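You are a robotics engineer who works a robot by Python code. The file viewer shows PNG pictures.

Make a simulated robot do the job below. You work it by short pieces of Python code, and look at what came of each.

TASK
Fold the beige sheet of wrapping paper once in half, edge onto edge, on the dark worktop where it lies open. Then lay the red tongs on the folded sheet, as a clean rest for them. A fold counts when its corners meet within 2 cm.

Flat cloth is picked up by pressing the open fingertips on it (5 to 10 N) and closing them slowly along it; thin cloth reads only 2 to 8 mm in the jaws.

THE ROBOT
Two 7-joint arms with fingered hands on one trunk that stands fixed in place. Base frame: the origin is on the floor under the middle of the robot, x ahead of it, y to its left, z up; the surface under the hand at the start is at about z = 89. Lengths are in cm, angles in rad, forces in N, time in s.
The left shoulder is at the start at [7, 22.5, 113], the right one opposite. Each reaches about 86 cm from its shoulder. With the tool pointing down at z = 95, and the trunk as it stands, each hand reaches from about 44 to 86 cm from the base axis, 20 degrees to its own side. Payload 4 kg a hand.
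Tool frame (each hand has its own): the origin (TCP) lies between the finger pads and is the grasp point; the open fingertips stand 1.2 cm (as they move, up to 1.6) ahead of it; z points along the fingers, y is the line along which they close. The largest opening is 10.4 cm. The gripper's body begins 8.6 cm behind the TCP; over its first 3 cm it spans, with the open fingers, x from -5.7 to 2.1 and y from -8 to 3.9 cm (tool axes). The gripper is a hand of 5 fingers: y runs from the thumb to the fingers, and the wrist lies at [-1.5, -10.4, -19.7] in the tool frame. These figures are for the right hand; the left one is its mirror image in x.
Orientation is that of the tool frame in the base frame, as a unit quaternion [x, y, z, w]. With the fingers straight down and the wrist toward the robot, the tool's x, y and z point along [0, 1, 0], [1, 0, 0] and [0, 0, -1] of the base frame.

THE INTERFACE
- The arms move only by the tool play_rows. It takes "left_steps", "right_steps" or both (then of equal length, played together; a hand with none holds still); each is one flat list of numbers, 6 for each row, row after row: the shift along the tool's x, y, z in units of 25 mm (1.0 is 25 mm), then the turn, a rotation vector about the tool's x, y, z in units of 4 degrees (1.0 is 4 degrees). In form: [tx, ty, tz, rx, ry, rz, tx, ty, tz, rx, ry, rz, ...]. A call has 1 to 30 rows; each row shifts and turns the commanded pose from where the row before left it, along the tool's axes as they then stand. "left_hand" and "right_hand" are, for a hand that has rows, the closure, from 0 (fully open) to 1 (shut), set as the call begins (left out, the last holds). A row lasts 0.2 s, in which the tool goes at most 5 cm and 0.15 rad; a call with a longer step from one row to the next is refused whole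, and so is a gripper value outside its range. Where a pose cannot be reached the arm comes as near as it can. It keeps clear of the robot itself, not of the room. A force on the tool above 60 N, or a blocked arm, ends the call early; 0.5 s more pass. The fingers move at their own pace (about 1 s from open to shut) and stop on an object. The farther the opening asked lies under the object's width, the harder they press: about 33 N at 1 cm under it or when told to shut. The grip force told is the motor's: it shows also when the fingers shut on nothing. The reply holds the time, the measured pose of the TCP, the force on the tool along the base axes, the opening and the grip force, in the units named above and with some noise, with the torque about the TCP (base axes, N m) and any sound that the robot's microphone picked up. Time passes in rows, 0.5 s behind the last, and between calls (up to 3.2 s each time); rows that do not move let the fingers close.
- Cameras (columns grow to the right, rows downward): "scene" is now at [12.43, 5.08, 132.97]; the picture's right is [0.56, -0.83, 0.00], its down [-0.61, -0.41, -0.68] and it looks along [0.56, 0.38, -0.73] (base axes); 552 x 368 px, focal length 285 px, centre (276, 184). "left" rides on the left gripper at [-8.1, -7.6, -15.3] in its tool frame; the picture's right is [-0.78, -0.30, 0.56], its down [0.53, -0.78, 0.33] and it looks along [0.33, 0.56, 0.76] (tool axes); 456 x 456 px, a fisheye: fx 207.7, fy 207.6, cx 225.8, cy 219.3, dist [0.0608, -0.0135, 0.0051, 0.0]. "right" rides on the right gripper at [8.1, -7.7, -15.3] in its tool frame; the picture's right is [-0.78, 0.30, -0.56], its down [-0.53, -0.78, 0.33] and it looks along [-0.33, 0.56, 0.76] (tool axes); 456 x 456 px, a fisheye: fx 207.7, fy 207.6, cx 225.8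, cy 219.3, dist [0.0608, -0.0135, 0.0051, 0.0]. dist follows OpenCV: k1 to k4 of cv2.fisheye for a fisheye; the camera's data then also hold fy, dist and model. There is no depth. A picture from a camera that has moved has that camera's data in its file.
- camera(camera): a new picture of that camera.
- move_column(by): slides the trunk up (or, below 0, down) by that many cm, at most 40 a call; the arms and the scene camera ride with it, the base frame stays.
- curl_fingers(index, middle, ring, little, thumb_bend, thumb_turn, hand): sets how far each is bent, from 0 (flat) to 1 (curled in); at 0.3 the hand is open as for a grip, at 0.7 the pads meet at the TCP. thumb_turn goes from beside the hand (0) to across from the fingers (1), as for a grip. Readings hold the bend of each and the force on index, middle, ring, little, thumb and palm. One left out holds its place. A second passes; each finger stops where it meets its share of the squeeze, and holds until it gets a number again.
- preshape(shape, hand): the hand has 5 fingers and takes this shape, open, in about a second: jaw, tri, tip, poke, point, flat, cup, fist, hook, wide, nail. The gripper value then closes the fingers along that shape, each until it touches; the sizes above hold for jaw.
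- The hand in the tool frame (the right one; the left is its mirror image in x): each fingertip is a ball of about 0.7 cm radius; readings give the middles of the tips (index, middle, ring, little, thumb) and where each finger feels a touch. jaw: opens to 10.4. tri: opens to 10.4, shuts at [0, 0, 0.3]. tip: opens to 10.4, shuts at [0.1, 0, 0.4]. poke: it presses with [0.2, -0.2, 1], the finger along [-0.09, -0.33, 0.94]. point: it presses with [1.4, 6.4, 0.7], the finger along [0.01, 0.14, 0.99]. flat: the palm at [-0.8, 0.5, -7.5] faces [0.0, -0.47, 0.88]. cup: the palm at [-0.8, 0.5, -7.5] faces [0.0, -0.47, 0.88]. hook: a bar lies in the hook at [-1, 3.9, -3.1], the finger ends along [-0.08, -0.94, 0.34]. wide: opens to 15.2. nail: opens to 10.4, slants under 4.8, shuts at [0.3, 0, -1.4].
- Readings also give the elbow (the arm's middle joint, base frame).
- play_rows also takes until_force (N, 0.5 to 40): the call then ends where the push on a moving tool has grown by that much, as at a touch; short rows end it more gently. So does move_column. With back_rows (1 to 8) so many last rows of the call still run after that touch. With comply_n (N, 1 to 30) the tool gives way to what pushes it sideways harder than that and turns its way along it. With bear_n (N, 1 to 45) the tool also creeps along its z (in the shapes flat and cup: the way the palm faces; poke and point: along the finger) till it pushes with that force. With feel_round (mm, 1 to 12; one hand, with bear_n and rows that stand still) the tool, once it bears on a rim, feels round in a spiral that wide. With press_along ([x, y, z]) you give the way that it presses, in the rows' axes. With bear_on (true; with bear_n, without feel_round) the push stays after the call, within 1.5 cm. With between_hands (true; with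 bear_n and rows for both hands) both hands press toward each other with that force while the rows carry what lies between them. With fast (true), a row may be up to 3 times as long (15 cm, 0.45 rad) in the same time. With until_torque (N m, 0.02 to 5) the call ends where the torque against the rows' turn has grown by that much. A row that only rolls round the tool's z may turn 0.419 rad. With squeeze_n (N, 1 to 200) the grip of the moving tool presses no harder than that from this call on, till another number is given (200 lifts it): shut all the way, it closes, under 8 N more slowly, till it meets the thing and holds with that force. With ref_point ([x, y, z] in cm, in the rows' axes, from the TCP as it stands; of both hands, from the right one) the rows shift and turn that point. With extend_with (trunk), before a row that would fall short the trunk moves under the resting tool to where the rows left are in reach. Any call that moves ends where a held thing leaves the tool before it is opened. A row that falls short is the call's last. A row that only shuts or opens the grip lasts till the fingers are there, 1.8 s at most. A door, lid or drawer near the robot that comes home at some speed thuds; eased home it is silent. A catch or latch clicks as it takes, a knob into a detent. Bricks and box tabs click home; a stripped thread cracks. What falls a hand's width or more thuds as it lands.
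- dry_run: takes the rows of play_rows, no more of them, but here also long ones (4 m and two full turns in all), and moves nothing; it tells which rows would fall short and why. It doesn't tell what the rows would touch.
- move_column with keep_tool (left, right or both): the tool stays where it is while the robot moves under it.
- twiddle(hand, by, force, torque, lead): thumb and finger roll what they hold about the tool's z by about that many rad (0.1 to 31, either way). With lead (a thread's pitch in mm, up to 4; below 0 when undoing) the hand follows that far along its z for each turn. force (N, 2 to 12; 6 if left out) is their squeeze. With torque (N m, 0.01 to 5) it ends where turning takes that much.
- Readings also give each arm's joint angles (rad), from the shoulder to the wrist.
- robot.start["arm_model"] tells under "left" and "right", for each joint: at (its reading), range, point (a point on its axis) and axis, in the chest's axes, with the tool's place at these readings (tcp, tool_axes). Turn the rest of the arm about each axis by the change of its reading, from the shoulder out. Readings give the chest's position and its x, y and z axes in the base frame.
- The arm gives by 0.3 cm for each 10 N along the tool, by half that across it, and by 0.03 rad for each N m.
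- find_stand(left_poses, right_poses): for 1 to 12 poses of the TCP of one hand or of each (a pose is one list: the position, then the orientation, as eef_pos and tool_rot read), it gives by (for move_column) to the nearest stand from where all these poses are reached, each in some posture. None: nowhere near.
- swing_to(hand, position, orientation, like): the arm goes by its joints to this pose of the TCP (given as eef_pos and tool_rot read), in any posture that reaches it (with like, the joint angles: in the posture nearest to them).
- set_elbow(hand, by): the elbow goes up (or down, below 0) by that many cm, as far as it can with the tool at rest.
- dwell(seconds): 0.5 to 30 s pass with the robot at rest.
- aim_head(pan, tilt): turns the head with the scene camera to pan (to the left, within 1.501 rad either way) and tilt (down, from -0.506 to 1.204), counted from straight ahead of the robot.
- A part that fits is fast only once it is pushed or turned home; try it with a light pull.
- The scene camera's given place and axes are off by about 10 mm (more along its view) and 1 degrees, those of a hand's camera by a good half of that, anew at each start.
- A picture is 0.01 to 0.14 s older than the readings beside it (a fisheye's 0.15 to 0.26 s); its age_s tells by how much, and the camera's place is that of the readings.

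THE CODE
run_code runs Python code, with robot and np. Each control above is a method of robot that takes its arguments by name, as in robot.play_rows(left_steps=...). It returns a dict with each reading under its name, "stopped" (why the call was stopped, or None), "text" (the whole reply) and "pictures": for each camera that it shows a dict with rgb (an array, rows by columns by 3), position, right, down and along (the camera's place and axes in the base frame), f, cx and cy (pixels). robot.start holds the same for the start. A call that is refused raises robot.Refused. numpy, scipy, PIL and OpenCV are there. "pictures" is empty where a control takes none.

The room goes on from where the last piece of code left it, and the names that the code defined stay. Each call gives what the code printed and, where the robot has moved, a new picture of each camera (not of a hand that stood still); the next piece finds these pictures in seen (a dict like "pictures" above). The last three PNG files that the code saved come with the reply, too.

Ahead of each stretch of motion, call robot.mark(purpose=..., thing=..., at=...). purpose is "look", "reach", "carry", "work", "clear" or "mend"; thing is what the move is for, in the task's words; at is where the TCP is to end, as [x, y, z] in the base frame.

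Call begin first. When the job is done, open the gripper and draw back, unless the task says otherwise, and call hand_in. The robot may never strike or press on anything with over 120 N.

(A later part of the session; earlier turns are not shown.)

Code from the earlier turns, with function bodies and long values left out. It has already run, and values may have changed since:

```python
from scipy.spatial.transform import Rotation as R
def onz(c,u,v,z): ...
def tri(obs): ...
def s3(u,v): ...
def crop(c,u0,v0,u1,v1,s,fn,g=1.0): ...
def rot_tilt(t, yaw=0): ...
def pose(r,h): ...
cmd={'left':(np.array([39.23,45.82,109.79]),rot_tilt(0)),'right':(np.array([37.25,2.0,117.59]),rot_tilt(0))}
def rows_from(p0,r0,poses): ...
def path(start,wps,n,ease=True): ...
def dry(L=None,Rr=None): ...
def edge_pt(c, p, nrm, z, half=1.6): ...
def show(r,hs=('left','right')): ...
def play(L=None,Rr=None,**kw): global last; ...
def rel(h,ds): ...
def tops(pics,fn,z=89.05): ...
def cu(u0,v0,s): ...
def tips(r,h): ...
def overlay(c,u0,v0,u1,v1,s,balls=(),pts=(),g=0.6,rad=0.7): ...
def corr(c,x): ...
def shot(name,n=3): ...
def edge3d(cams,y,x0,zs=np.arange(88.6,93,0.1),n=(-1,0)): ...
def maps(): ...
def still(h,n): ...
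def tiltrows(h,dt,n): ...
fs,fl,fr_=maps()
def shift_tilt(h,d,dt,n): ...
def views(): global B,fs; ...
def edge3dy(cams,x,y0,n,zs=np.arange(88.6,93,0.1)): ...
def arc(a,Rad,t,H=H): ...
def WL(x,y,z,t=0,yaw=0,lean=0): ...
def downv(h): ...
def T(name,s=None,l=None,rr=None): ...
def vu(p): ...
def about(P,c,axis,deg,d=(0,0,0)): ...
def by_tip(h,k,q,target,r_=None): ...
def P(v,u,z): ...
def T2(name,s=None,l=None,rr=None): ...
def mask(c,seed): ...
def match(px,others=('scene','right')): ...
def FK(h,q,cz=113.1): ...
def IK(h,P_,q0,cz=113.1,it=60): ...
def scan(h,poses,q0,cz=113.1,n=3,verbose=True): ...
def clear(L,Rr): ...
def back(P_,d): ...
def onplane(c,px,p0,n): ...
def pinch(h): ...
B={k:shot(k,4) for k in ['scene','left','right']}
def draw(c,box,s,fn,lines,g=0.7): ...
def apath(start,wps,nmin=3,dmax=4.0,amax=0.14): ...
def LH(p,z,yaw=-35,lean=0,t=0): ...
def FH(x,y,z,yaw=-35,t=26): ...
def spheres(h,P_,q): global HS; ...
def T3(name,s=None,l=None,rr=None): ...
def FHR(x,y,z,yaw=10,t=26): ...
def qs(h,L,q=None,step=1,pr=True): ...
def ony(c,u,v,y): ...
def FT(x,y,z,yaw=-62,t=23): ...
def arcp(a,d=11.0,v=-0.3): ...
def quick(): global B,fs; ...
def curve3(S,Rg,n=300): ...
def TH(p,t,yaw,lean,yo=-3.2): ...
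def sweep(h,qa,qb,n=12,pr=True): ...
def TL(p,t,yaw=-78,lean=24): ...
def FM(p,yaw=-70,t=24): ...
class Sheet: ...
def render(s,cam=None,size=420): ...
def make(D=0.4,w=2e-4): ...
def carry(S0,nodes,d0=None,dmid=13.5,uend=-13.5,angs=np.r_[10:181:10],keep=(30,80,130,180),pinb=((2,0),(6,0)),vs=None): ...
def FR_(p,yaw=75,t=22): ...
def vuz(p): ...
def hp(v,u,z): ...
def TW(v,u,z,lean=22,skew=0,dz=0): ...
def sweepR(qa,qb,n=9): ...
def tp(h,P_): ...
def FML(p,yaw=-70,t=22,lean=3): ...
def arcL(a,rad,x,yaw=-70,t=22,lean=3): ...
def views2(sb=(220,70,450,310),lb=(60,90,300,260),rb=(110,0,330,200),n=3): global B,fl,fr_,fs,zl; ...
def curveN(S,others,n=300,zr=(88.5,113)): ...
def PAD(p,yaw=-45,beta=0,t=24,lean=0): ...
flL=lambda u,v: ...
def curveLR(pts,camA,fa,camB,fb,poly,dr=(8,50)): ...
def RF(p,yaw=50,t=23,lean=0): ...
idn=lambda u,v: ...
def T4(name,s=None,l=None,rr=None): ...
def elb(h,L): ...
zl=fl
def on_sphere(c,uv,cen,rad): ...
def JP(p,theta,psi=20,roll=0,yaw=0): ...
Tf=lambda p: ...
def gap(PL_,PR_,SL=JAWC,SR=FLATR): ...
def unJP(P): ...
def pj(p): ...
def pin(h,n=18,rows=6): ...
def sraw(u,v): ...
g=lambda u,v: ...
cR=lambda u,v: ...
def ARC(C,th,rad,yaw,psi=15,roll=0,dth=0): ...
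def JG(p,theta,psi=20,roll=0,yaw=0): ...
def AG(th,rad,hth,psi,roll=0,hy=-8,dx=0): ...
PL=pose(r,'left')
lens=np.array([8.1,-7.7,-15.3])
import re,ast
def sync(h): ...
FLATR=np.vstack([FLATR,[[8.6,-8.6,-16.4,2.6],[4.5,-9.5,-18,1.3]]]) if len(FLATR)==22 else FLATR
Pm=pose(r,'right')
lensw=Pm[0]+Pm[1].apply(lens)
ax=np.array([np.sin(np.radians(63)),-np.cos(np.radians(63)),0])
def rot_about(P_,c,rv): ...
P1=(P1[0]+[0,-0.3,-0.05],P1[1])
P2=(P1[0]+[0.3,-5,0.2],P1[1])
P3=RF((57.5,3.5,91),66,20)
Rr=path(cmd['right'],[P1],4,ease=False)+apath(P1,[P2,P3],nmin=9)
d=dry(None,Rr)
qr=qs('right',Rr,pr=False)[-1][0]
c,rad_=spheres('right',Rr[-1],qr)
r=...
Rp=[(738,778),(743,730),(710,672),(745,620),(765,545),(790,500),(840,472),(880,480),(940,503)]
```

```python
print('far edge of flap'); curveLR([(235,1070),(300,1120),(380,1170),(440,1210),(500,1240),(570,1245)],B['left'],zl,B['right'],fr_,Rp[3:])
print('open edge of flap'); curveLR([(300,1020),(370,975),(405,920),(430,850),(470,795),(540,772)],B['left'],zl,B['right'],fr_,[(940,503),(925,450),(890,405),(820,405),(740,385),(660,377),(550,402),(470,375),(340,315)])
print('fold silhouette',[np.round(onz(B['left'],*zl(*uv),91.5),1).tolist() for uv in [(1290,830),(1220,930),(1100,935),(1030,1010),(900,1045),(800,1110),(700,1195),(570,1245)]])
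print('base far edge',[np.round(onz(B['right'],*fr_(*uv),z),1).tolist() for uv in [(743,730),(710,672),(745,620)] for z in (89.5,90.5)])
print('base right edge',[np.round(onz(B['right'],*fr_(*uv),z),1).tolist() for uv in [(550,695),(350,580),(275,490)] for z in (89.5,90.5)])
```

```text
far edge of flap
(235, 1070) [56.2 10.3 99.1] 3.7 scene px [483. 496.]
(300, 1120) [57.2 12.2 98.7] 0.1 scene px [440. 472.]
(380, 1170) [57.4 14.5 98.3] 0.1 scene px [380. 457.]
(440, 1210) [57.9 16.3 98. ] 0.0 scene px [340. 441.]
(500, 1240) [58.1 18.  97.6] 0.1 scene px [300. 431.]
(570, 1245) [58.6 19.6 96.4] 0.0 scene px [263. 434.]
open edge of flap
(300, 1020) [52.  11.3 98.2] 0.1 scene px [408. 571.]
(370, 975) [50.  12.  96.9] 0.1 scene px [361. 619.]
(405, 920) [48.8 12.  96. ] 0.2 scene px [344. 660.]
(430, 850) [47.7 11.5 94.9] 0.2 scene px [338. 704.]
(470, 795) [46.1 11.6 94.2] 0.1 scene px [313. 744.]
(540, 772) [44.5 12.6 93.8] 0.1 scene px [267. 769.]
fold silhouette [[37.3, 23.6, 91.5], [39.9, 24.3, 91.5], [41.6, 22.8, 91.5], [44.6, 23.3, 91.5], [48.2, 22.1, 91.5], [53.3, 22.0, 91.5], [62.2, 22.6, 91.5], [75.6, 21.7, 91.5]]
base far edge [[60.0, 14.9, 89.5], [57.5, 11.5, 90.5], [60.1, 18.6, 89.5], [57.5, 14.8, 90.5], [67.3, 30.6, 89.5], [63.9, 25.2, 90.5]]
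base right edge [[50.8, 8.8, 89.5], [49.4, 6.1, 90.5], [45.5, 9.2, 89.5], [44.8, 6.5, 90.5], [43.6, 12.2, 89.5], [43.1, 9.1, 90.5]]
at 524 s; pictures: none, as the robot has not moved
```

```python
sync('right')
W=[RF((56.5,3.5,98),68,20),RF((55.3,8,102),68,20),RF((54.2,15.0,101.2),68,20)]
R1_=apath(cmd['right'],W,nmin=9)
R2_=apath(R1_[-1],[RF((54.2,15.2,98.6),68,20),RF((53.7,13.4,95.3),68,20),RF((53.3,12.4,92.6),68,19)],nmin=9)
d=dry(None,R1_+R2_); print(len(R1_),len(R2_),d[:300]); clear(None,R1_+R2_); print(elb('right',R1_+R2_))
print([np.round(P_[0]+P_[1].apply(lens),0).tolist() for P_ in (R1_+R2_)[::2]])
```

```text
right internal cmd [52.64 -4.54 85.56] resid 0.07 measured [52.69 -4.33 85.6 ]
9 9 every row is in reach
right fingertips at the last pose, as now bent (base frame): [[50.9, 12.3, 92.6], [53.4, 12.4, 92.5], [55.1, 10.8, 92.7], [56.1, 7.5, 93.2], [46.5, 9.2, 93.5]]
gap between the arms: [10.0, 9.2, 8.8, 8.4, 7.1, 5.7, 5.0, 4.2, 3.7, 3.5, 3.3, 3.3, 3.3, 3.1, 3.0, 2.9, 2.9, 3.0] 
lowest non-tip part: 90.3
([[33.0, -41.0, 121.0], [31.0, -40.0, 126.0], [33.0, -36.0, 128.0], [35.0, -34.0, 126.0], [36.0, -35.0, 122.0], [36.0, -37.0, 118.0], [36.0, -38.0, 117.0]], array([ 1.74,  0.53, -2.14,  1.91, -2.51,  0.17, -2.13]), np.float64(0.01))
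[[40.0, -13.0, 99.0], [40.0, -13.0, 103.0], [39.0, -10.0, 108.0], [38.0, -5.0, 108.0], [38.0, -2.0, 107.0], [38.0, -2.0, 106.0], [37.0, -2.0, 104.0], [37.0, -3.0, 101.0], [37.0, -4.0, 100.0]]
at 524 s; pictures: scene
```

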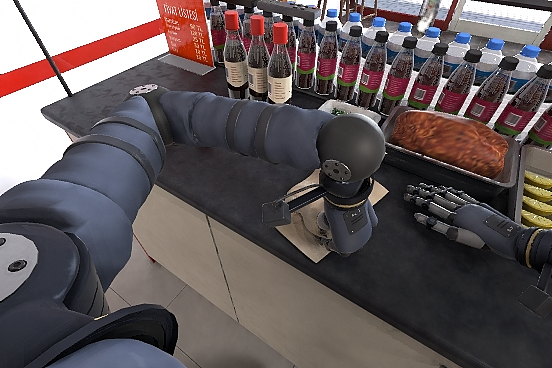

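```python
robot.mark(purpose='work',thing='beige sheet of wrapping paper',at=[float(x) for x in R2_[-1][0]])
r=play(None,R1_+R2_); show(r); print(np.round(tips(r,'right'),1))
views2(sb=(230,110,440,290),lb=(60,140,360,420),rb=(100,0,400,260))
```

```text
t 528.4 stopped None
left pos [39.57 14.4  91.12] cmd [39.4  14.34 91.17] roterr deg [-0.33 -0.05 -0.33] F [0.7, -0.9, 7.4] M [-0.05, 0.04, 0.02] w 0.0 gf 0.0
   ff [0.0, 0.0, 0.0, 0.0, 0.1, 0.1] tips [[-0.93, 1.23, 0.55], [1.11, 1.82, 0.51], [2.66, 2.03, 0.0], [4.29, 2.63, -1.16], [0.18, 0.57, -0.11]] elbow [32.93, 41.64, 107.35]
right pos [48.87  4.08 87.17] cmd [48.76  4.1  87.27] roterr deg [-0.02 -0.1  -0.45] F [-0.1, -0.4, 0.9] M [0.06, 0.01, -0.05] w 9.6 gf 0.1
   ff [0.1, 0.0, 0.0, 0.0, 0.0, 0.0] tips [[1.08, 9.61, -2.4], [-1.15, 10.61, -2.06], [-3.3, 9.78, -2.44], [-5.55, 7.52, -3.69], [4.01, 5.66, -4.62]] elbow [36.16, -38.46, 115.82]
[[51.  12.2 92.6]
 [53.5 12.3 92.6]
 [55.1 10.6 92.7]
 [56.2  7.4 93.1]
 [46.6  9.2 93.4]]
at 529 s; pictures: scene, right, a.png, b.png, c.png
```

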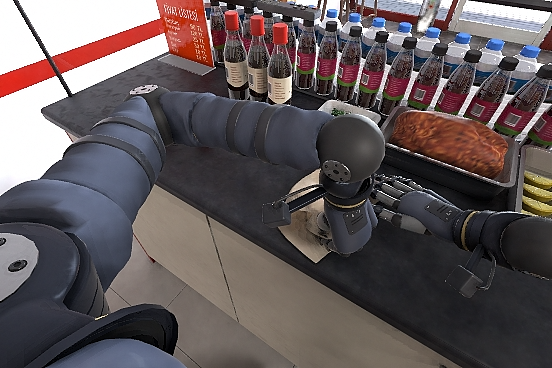

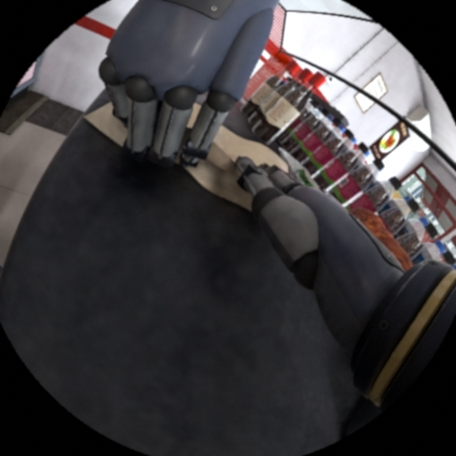

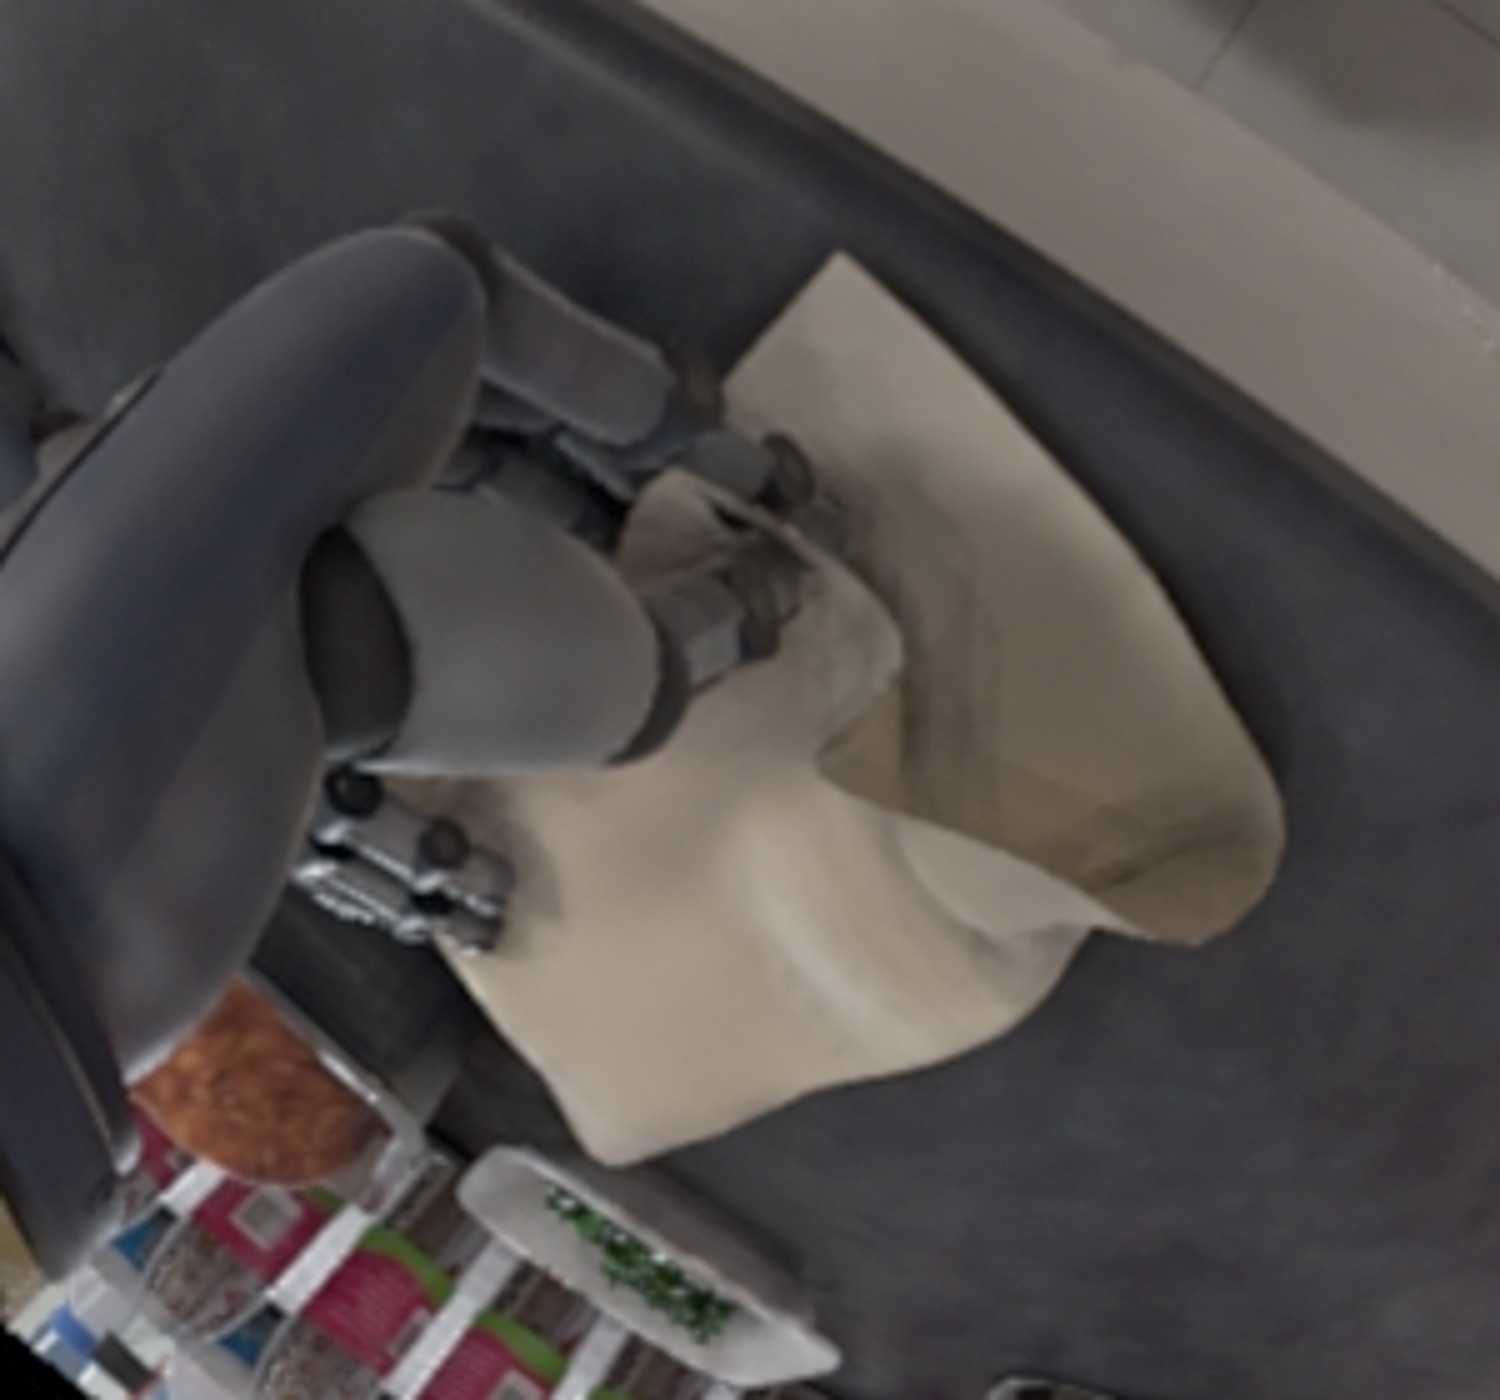

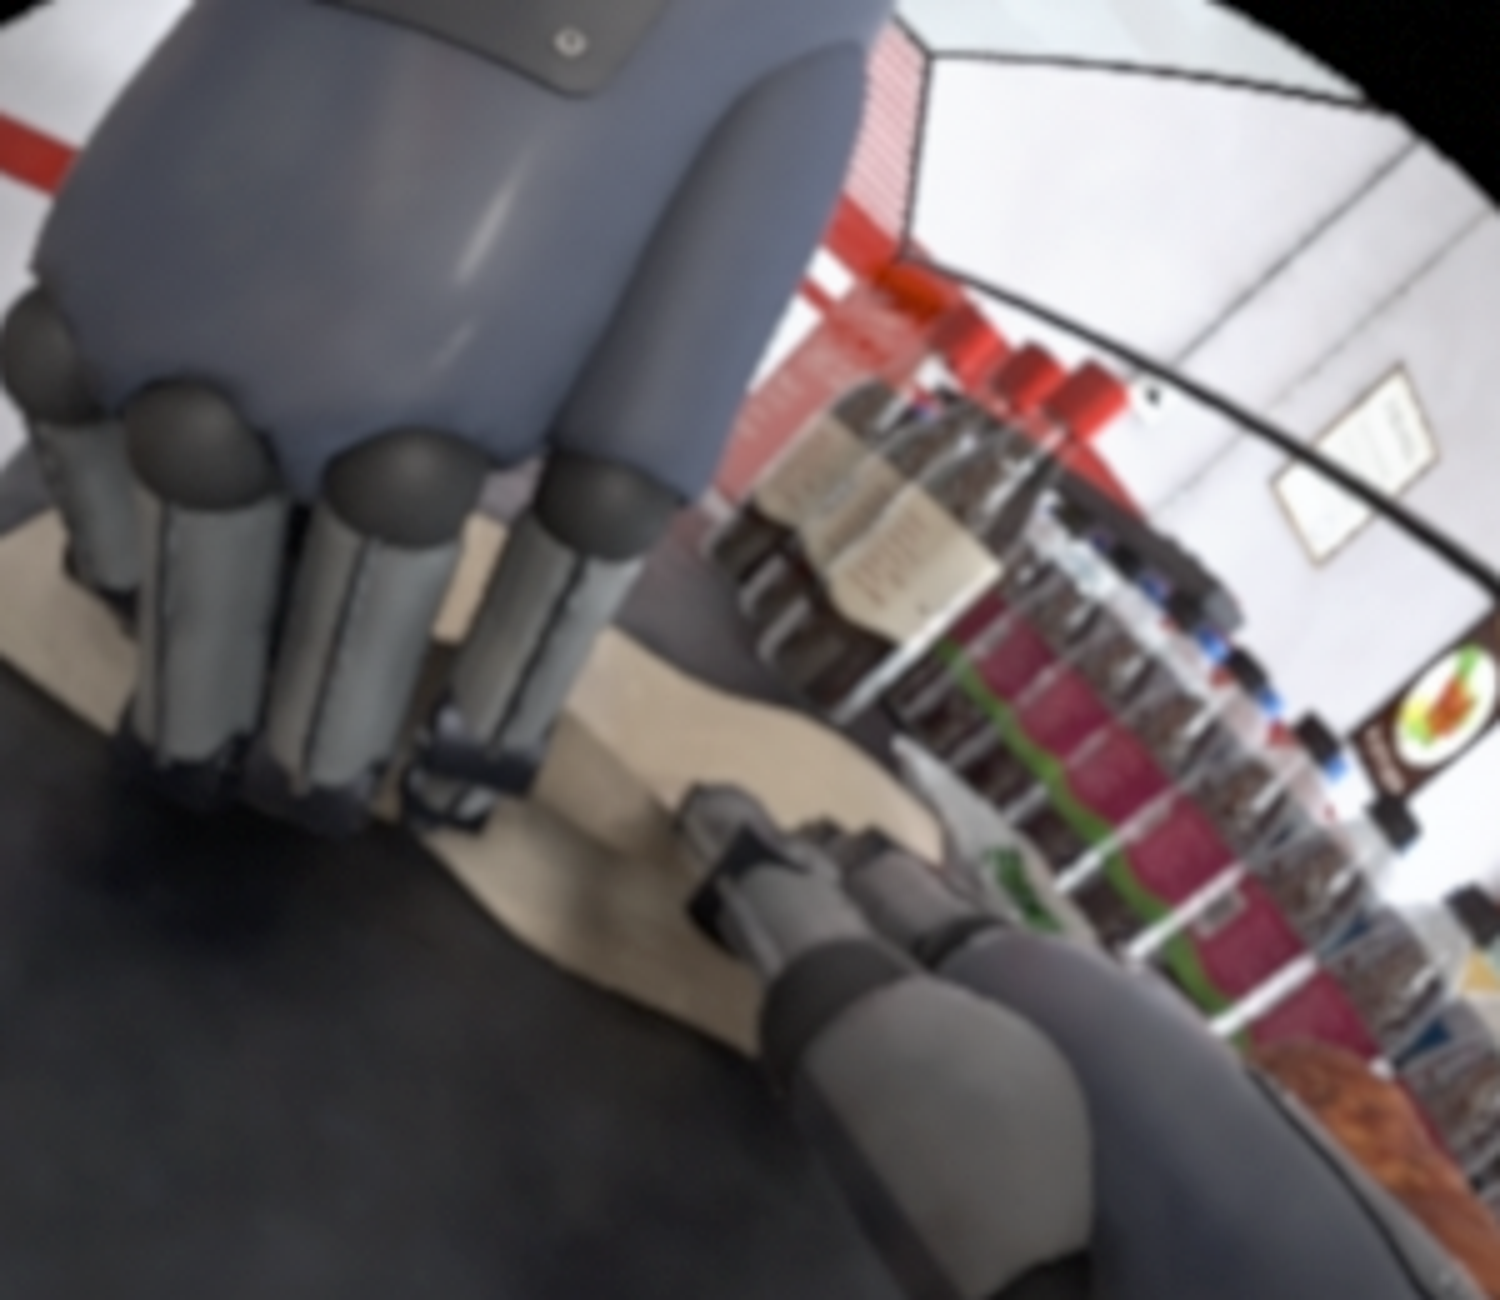

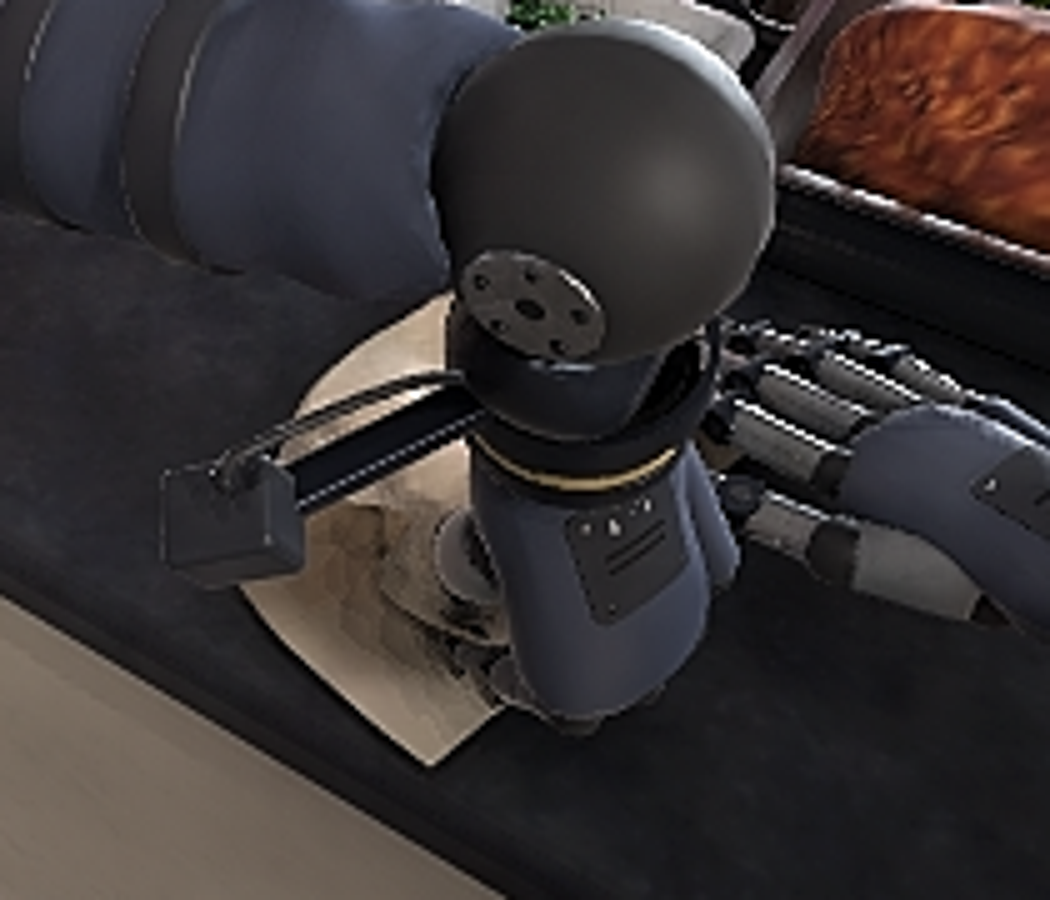

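```python
print('flap edge (right cam)',[[np.round(onz(B['right'],*fr_(*uv),z),1).tolist() for z in (91.5,92.5,93.5)] for uv in [(570,710),(620,755),(665,805)]])
print('base edge (right cam)',[[np.round(onz(B['right'],*fr_(*uv),z),1).tolist() for z in (89.4,90.4)] for uv in [(420,840),(520,945),(640,1000),(755,1057)]])
print('flap far edge (left cam)',[[np.round(onz(B['left'],*zl(*uv),z),1).tolist() for z in (92,93.5,95)] for uv in [(440,950),(540,1075),(600,1165)]])
curveLR([(540,1075),(570,1125),(600,1165),(650,1160)],B['left'],zl,B['right'],fr_,[(930,870),(940,835),(900,780),(820,720),(750,697)])
crop(B['right'],190,110,290,230,12,'b.png',0.7); crop(B['left'],110,270,190,350,14,'a.png',0.6); crop(B['scene'],360,160,410,225,16,'c.png',0.7)
```

```text
flap edge (right cam) [[[46.2, 15.6, 91.5], [45.0, 13.1, 92.5], [43.7, 10.6, 93.5]], [[47.5, 14.8, 91.5], [46.0, 12.4, 92.5], [44.6, 10.0, 93.5]], [[48.4, 13.7, 91.5], [46.9, 11.4, 92.5], [45.3, 9.1, 93.5]]]
base edge (right cam) [[[43.5, 11.6, 89.4], [42.8, 10.1, 90.4]], [[45.5, 9.8, 89.4], [44.6, 8.4, 90.4]], [[48.4, 9.6, 89.4], [47.2, 8.3, 90.4]], [[51.6, 9.4, 89.4], [50.1, 8.0, 90.4]]]
flap far edge (left cam) [[[57.7, 11.7, 92.0], [54.3, 12.1, 93.5], [50.9, 12.6, 95.0]], [[60.4, 16.2, 92.0], [56.7, 16.1, 93.5], [53.0, 16.1, 95.0]], [[63.7, 19.6, 92.0], [59.7, 19.2, 93.5], [55.6, 18.7, 95.0]]]
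(540, 1075) [58.1 16.1 92.9] 0.0 scene px [320. 535.]
(570, 1125) [59.3 17.7 93.2] 0.0 scene px [297. 502.]
(600, 1165) [60.7 19.3 93.1] 0.7 scene px [277. 473.]
(650, 1160) [57.1 19.9 93.5] 0.0 scene px [229. 506.]
at 529 s; pictures: b.png, a.png, c.png
```

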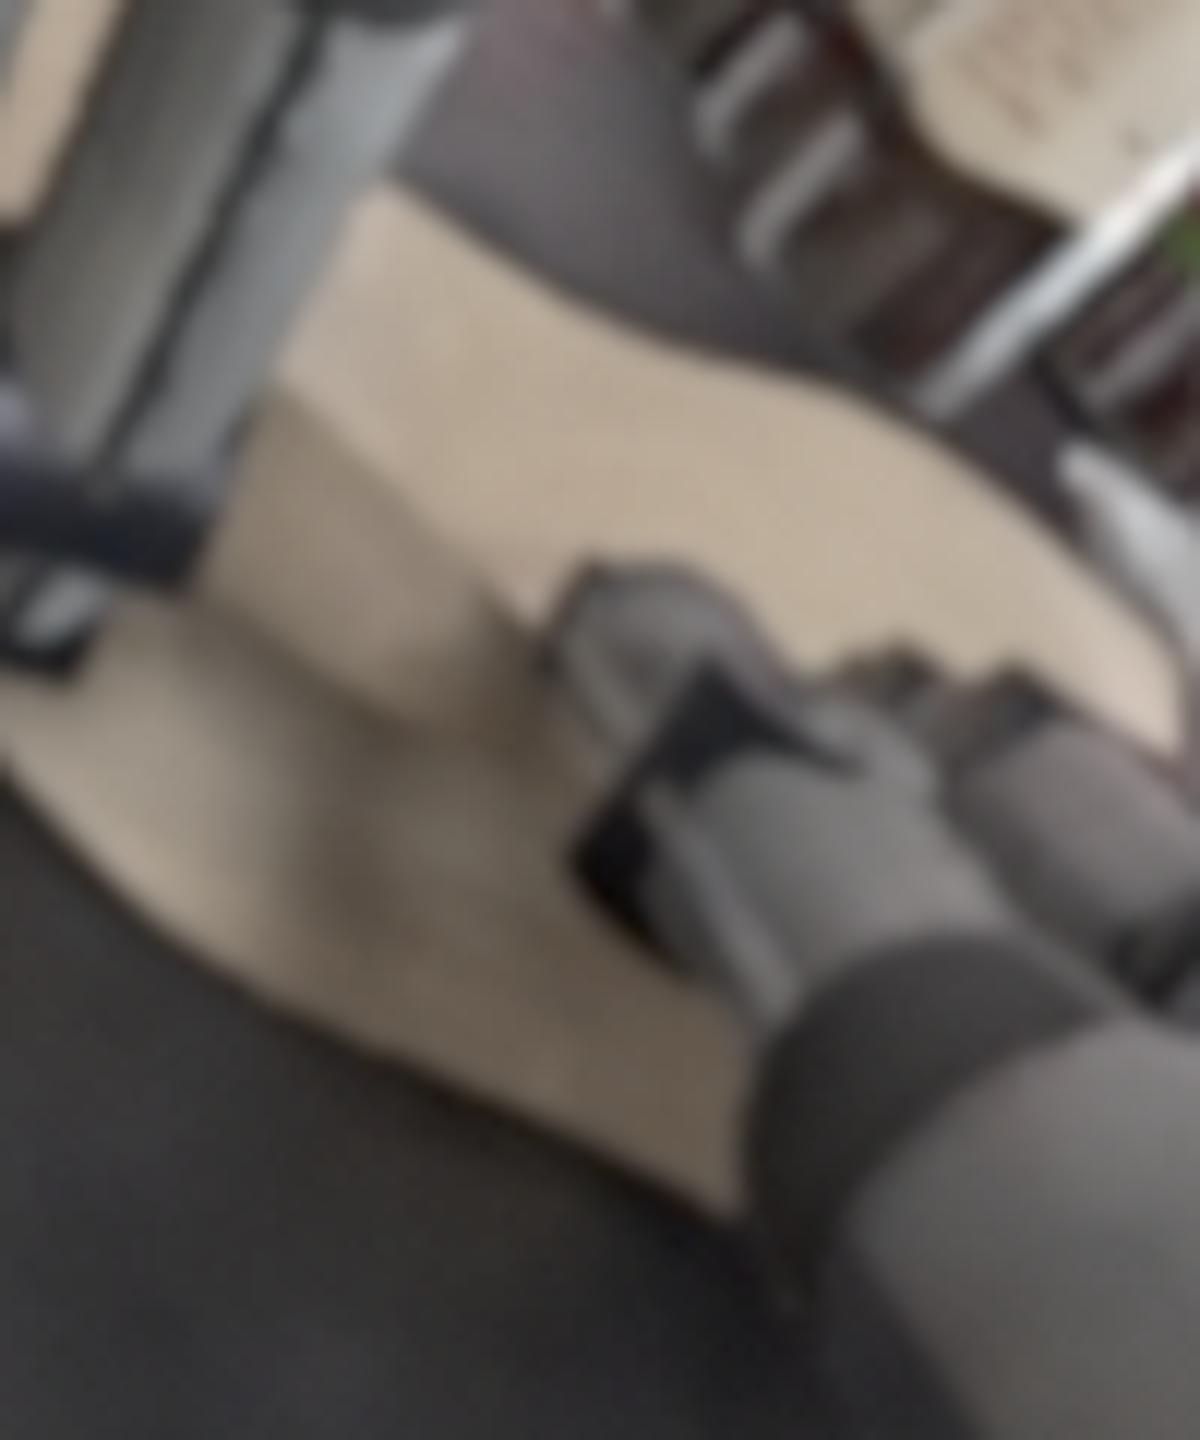

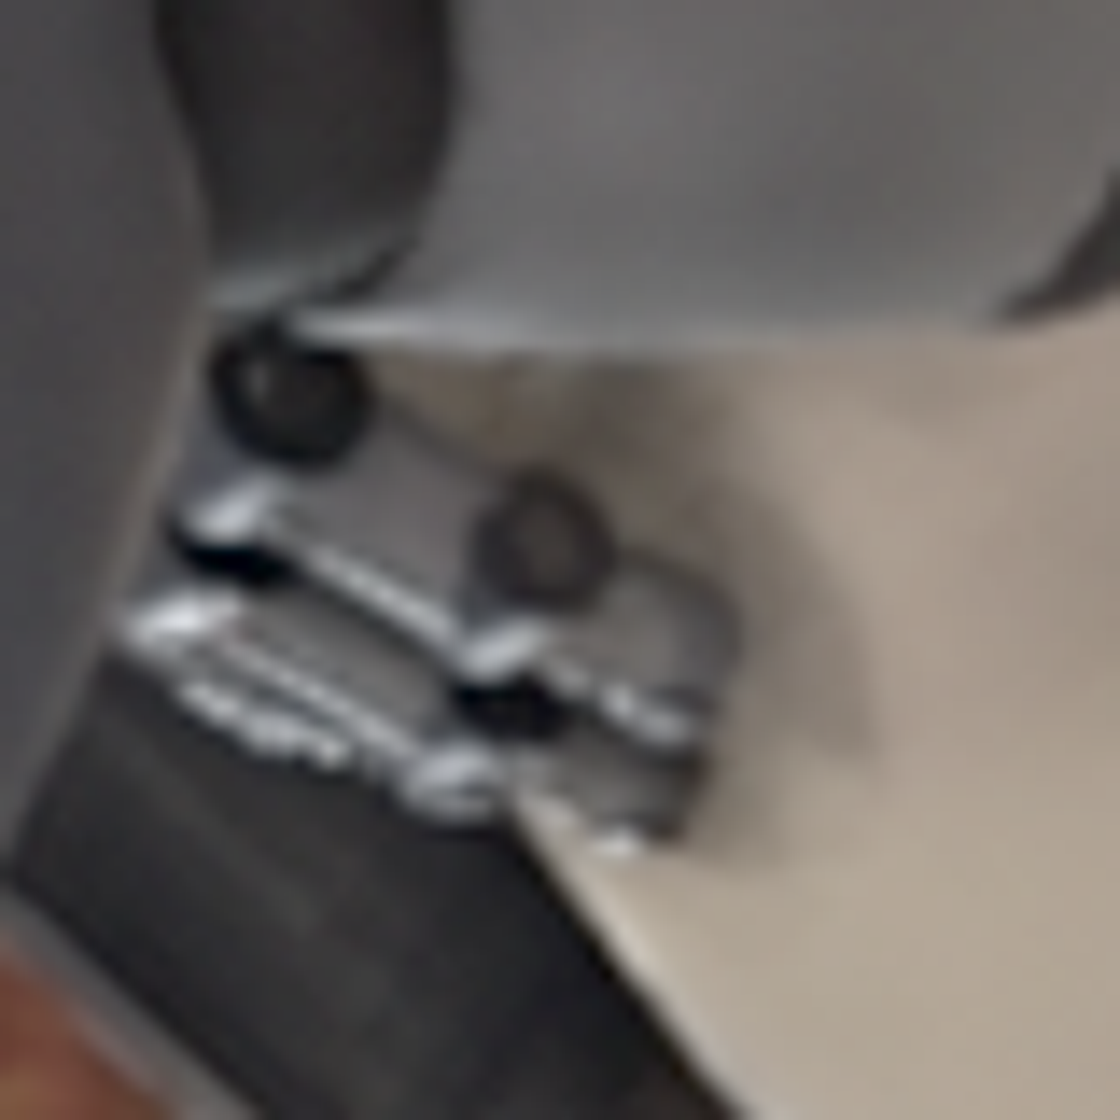

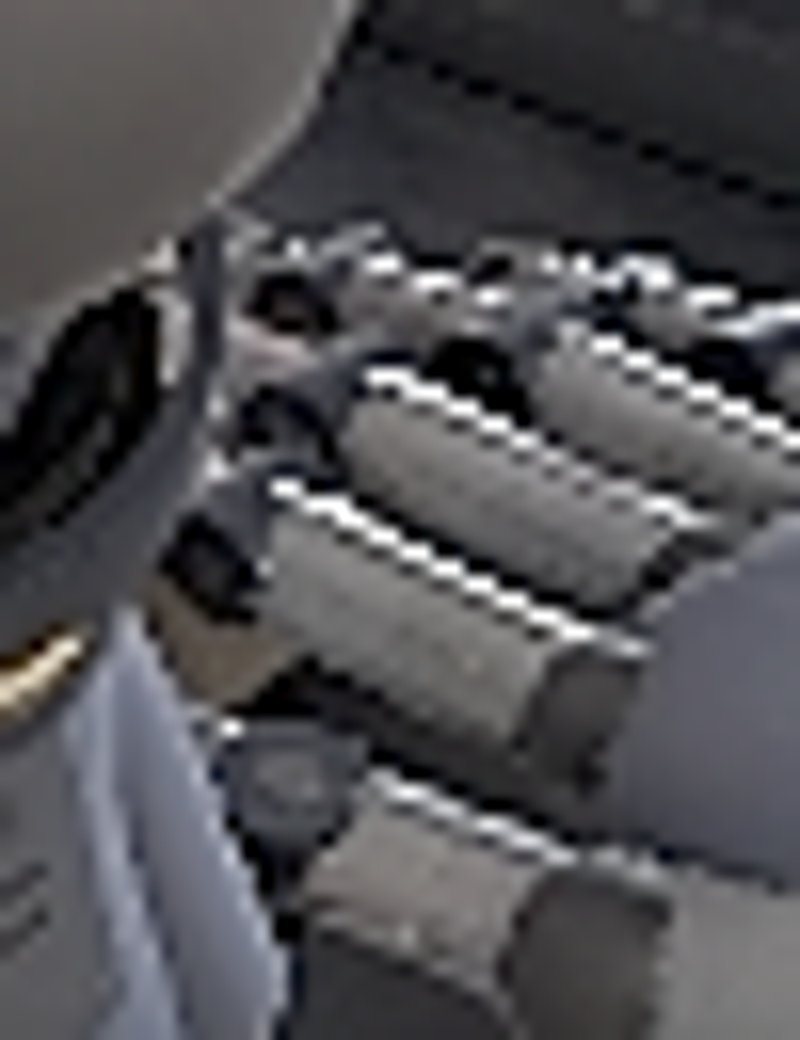

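```python
R3_=apath(cmd['right'],[RF((52.9,11.2,91.7),68,19),RF((52.7,10.6,90.7),68,18),RF((52.7,10.5,90.1),68,18)],nmin=6)
d=dry(None,R3_); print(len(R3_),d[:300]); clear(None,R3_)
robot.mark(purpose='work',thing='beige sheet of wrapping paper',at=[float(x) for x in R3_[-1][0]])
if 'short' not in d:
    r=play(None,R3_); show(r,('right',))
    r=pin('right',16,8); show(r); print(np.round(tips(r,'right'),1)); sync('right')
    views2(sb=(230,110,440,290),lb=(60,140,360,420),rb=(100,0,400,260))
```

```text
6 every row is in reach
right fingertips at the last pose, as now bent (base frame): [[50.3, 10.3, 90.1], [52.8, 10.5, 90.0], [54.5, 8.9, 90.2], [55.5, 5.6, 90.7], [45.9, 7.3, 91.1]]
gap between the arms: [3.0, 3.0, 3.1, 3.3, 3.7, 3.9] 
lowest non-tip part: 88.2
t 530.7 stopped None
right pos [48.16  2.17 84.98] cmd [48.13  2.11 84.94] roterr deg [-0.14 -0.42 -0.26] F [0.2, 0.5, 2.4] M [0.09, -0.09, 0.04] w 9.6 gf 0.1
   ff [0.0, 0.0, 0.1, 0.0, 0.0, 0.1] tips [[1.08, 9.61, -2.4], [-1.07, 10.71, -1.99], [-3.3, 9.87, -2.52], [-5.55, 7.52, -3.69], [4.01, 5.66, -4.62]] elbow [35.24, -39.94, 114.34]
t 532.8 stopped None
left pos [39.54 14.38 91.09] cmd [39.4  14.34 91.17] roterr deg [-0.15 -0.23 -0.22] F [1.5, -1.0, 7.2] M [-0.04, 0.06, 0.05] w 0.0 gf 0.1
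   ff [0.0, 0.0, 0.0, 0.1, 0.1, 0.1] tips [[-0.93, 1.23, 0.55], [1.11, 1.81, 0.42], [2.66, 2.03, 0.0], [4.29, 2.63, -1.16], [0.18, 0.57, -0.11]] elbow [32.96, 42.12, 107.4]
right pos [48.37  2.31 83.92] cmd [48.37  2.31 83.92] roterr deg [ 1.98 -1.68 -0.16] F [-0.2, 0.9, 13.9] M [1.15, -0.56, 0.07] w 0.0 gf 0.0
   ff [0.0, 0.0, 0.0, 0.1, 0.1, 0.0] tips [[1.28, 9.7, -2.63], [-1.13, 10.79, -2.16], [-3.3, 9.82, -2.51], [-5.55, 7.52, -3.69], [4.01, 5.66, -4.62]] elbow [34.63, -40.51, 111.44]
[[50.2 10.4 89.8]
 [52.9 10.6 89.7]
 [54.5  8.8 89.8]
 [55.6  5.6 90.1]
 [46.   7.3 90.2]]
right internal cmd [48.15  2.1  82.88] resid 0.08 measured [48.37  2.31 83.92]
at 533 s; pictures: scene, right, a.png, b.png, c.png
```

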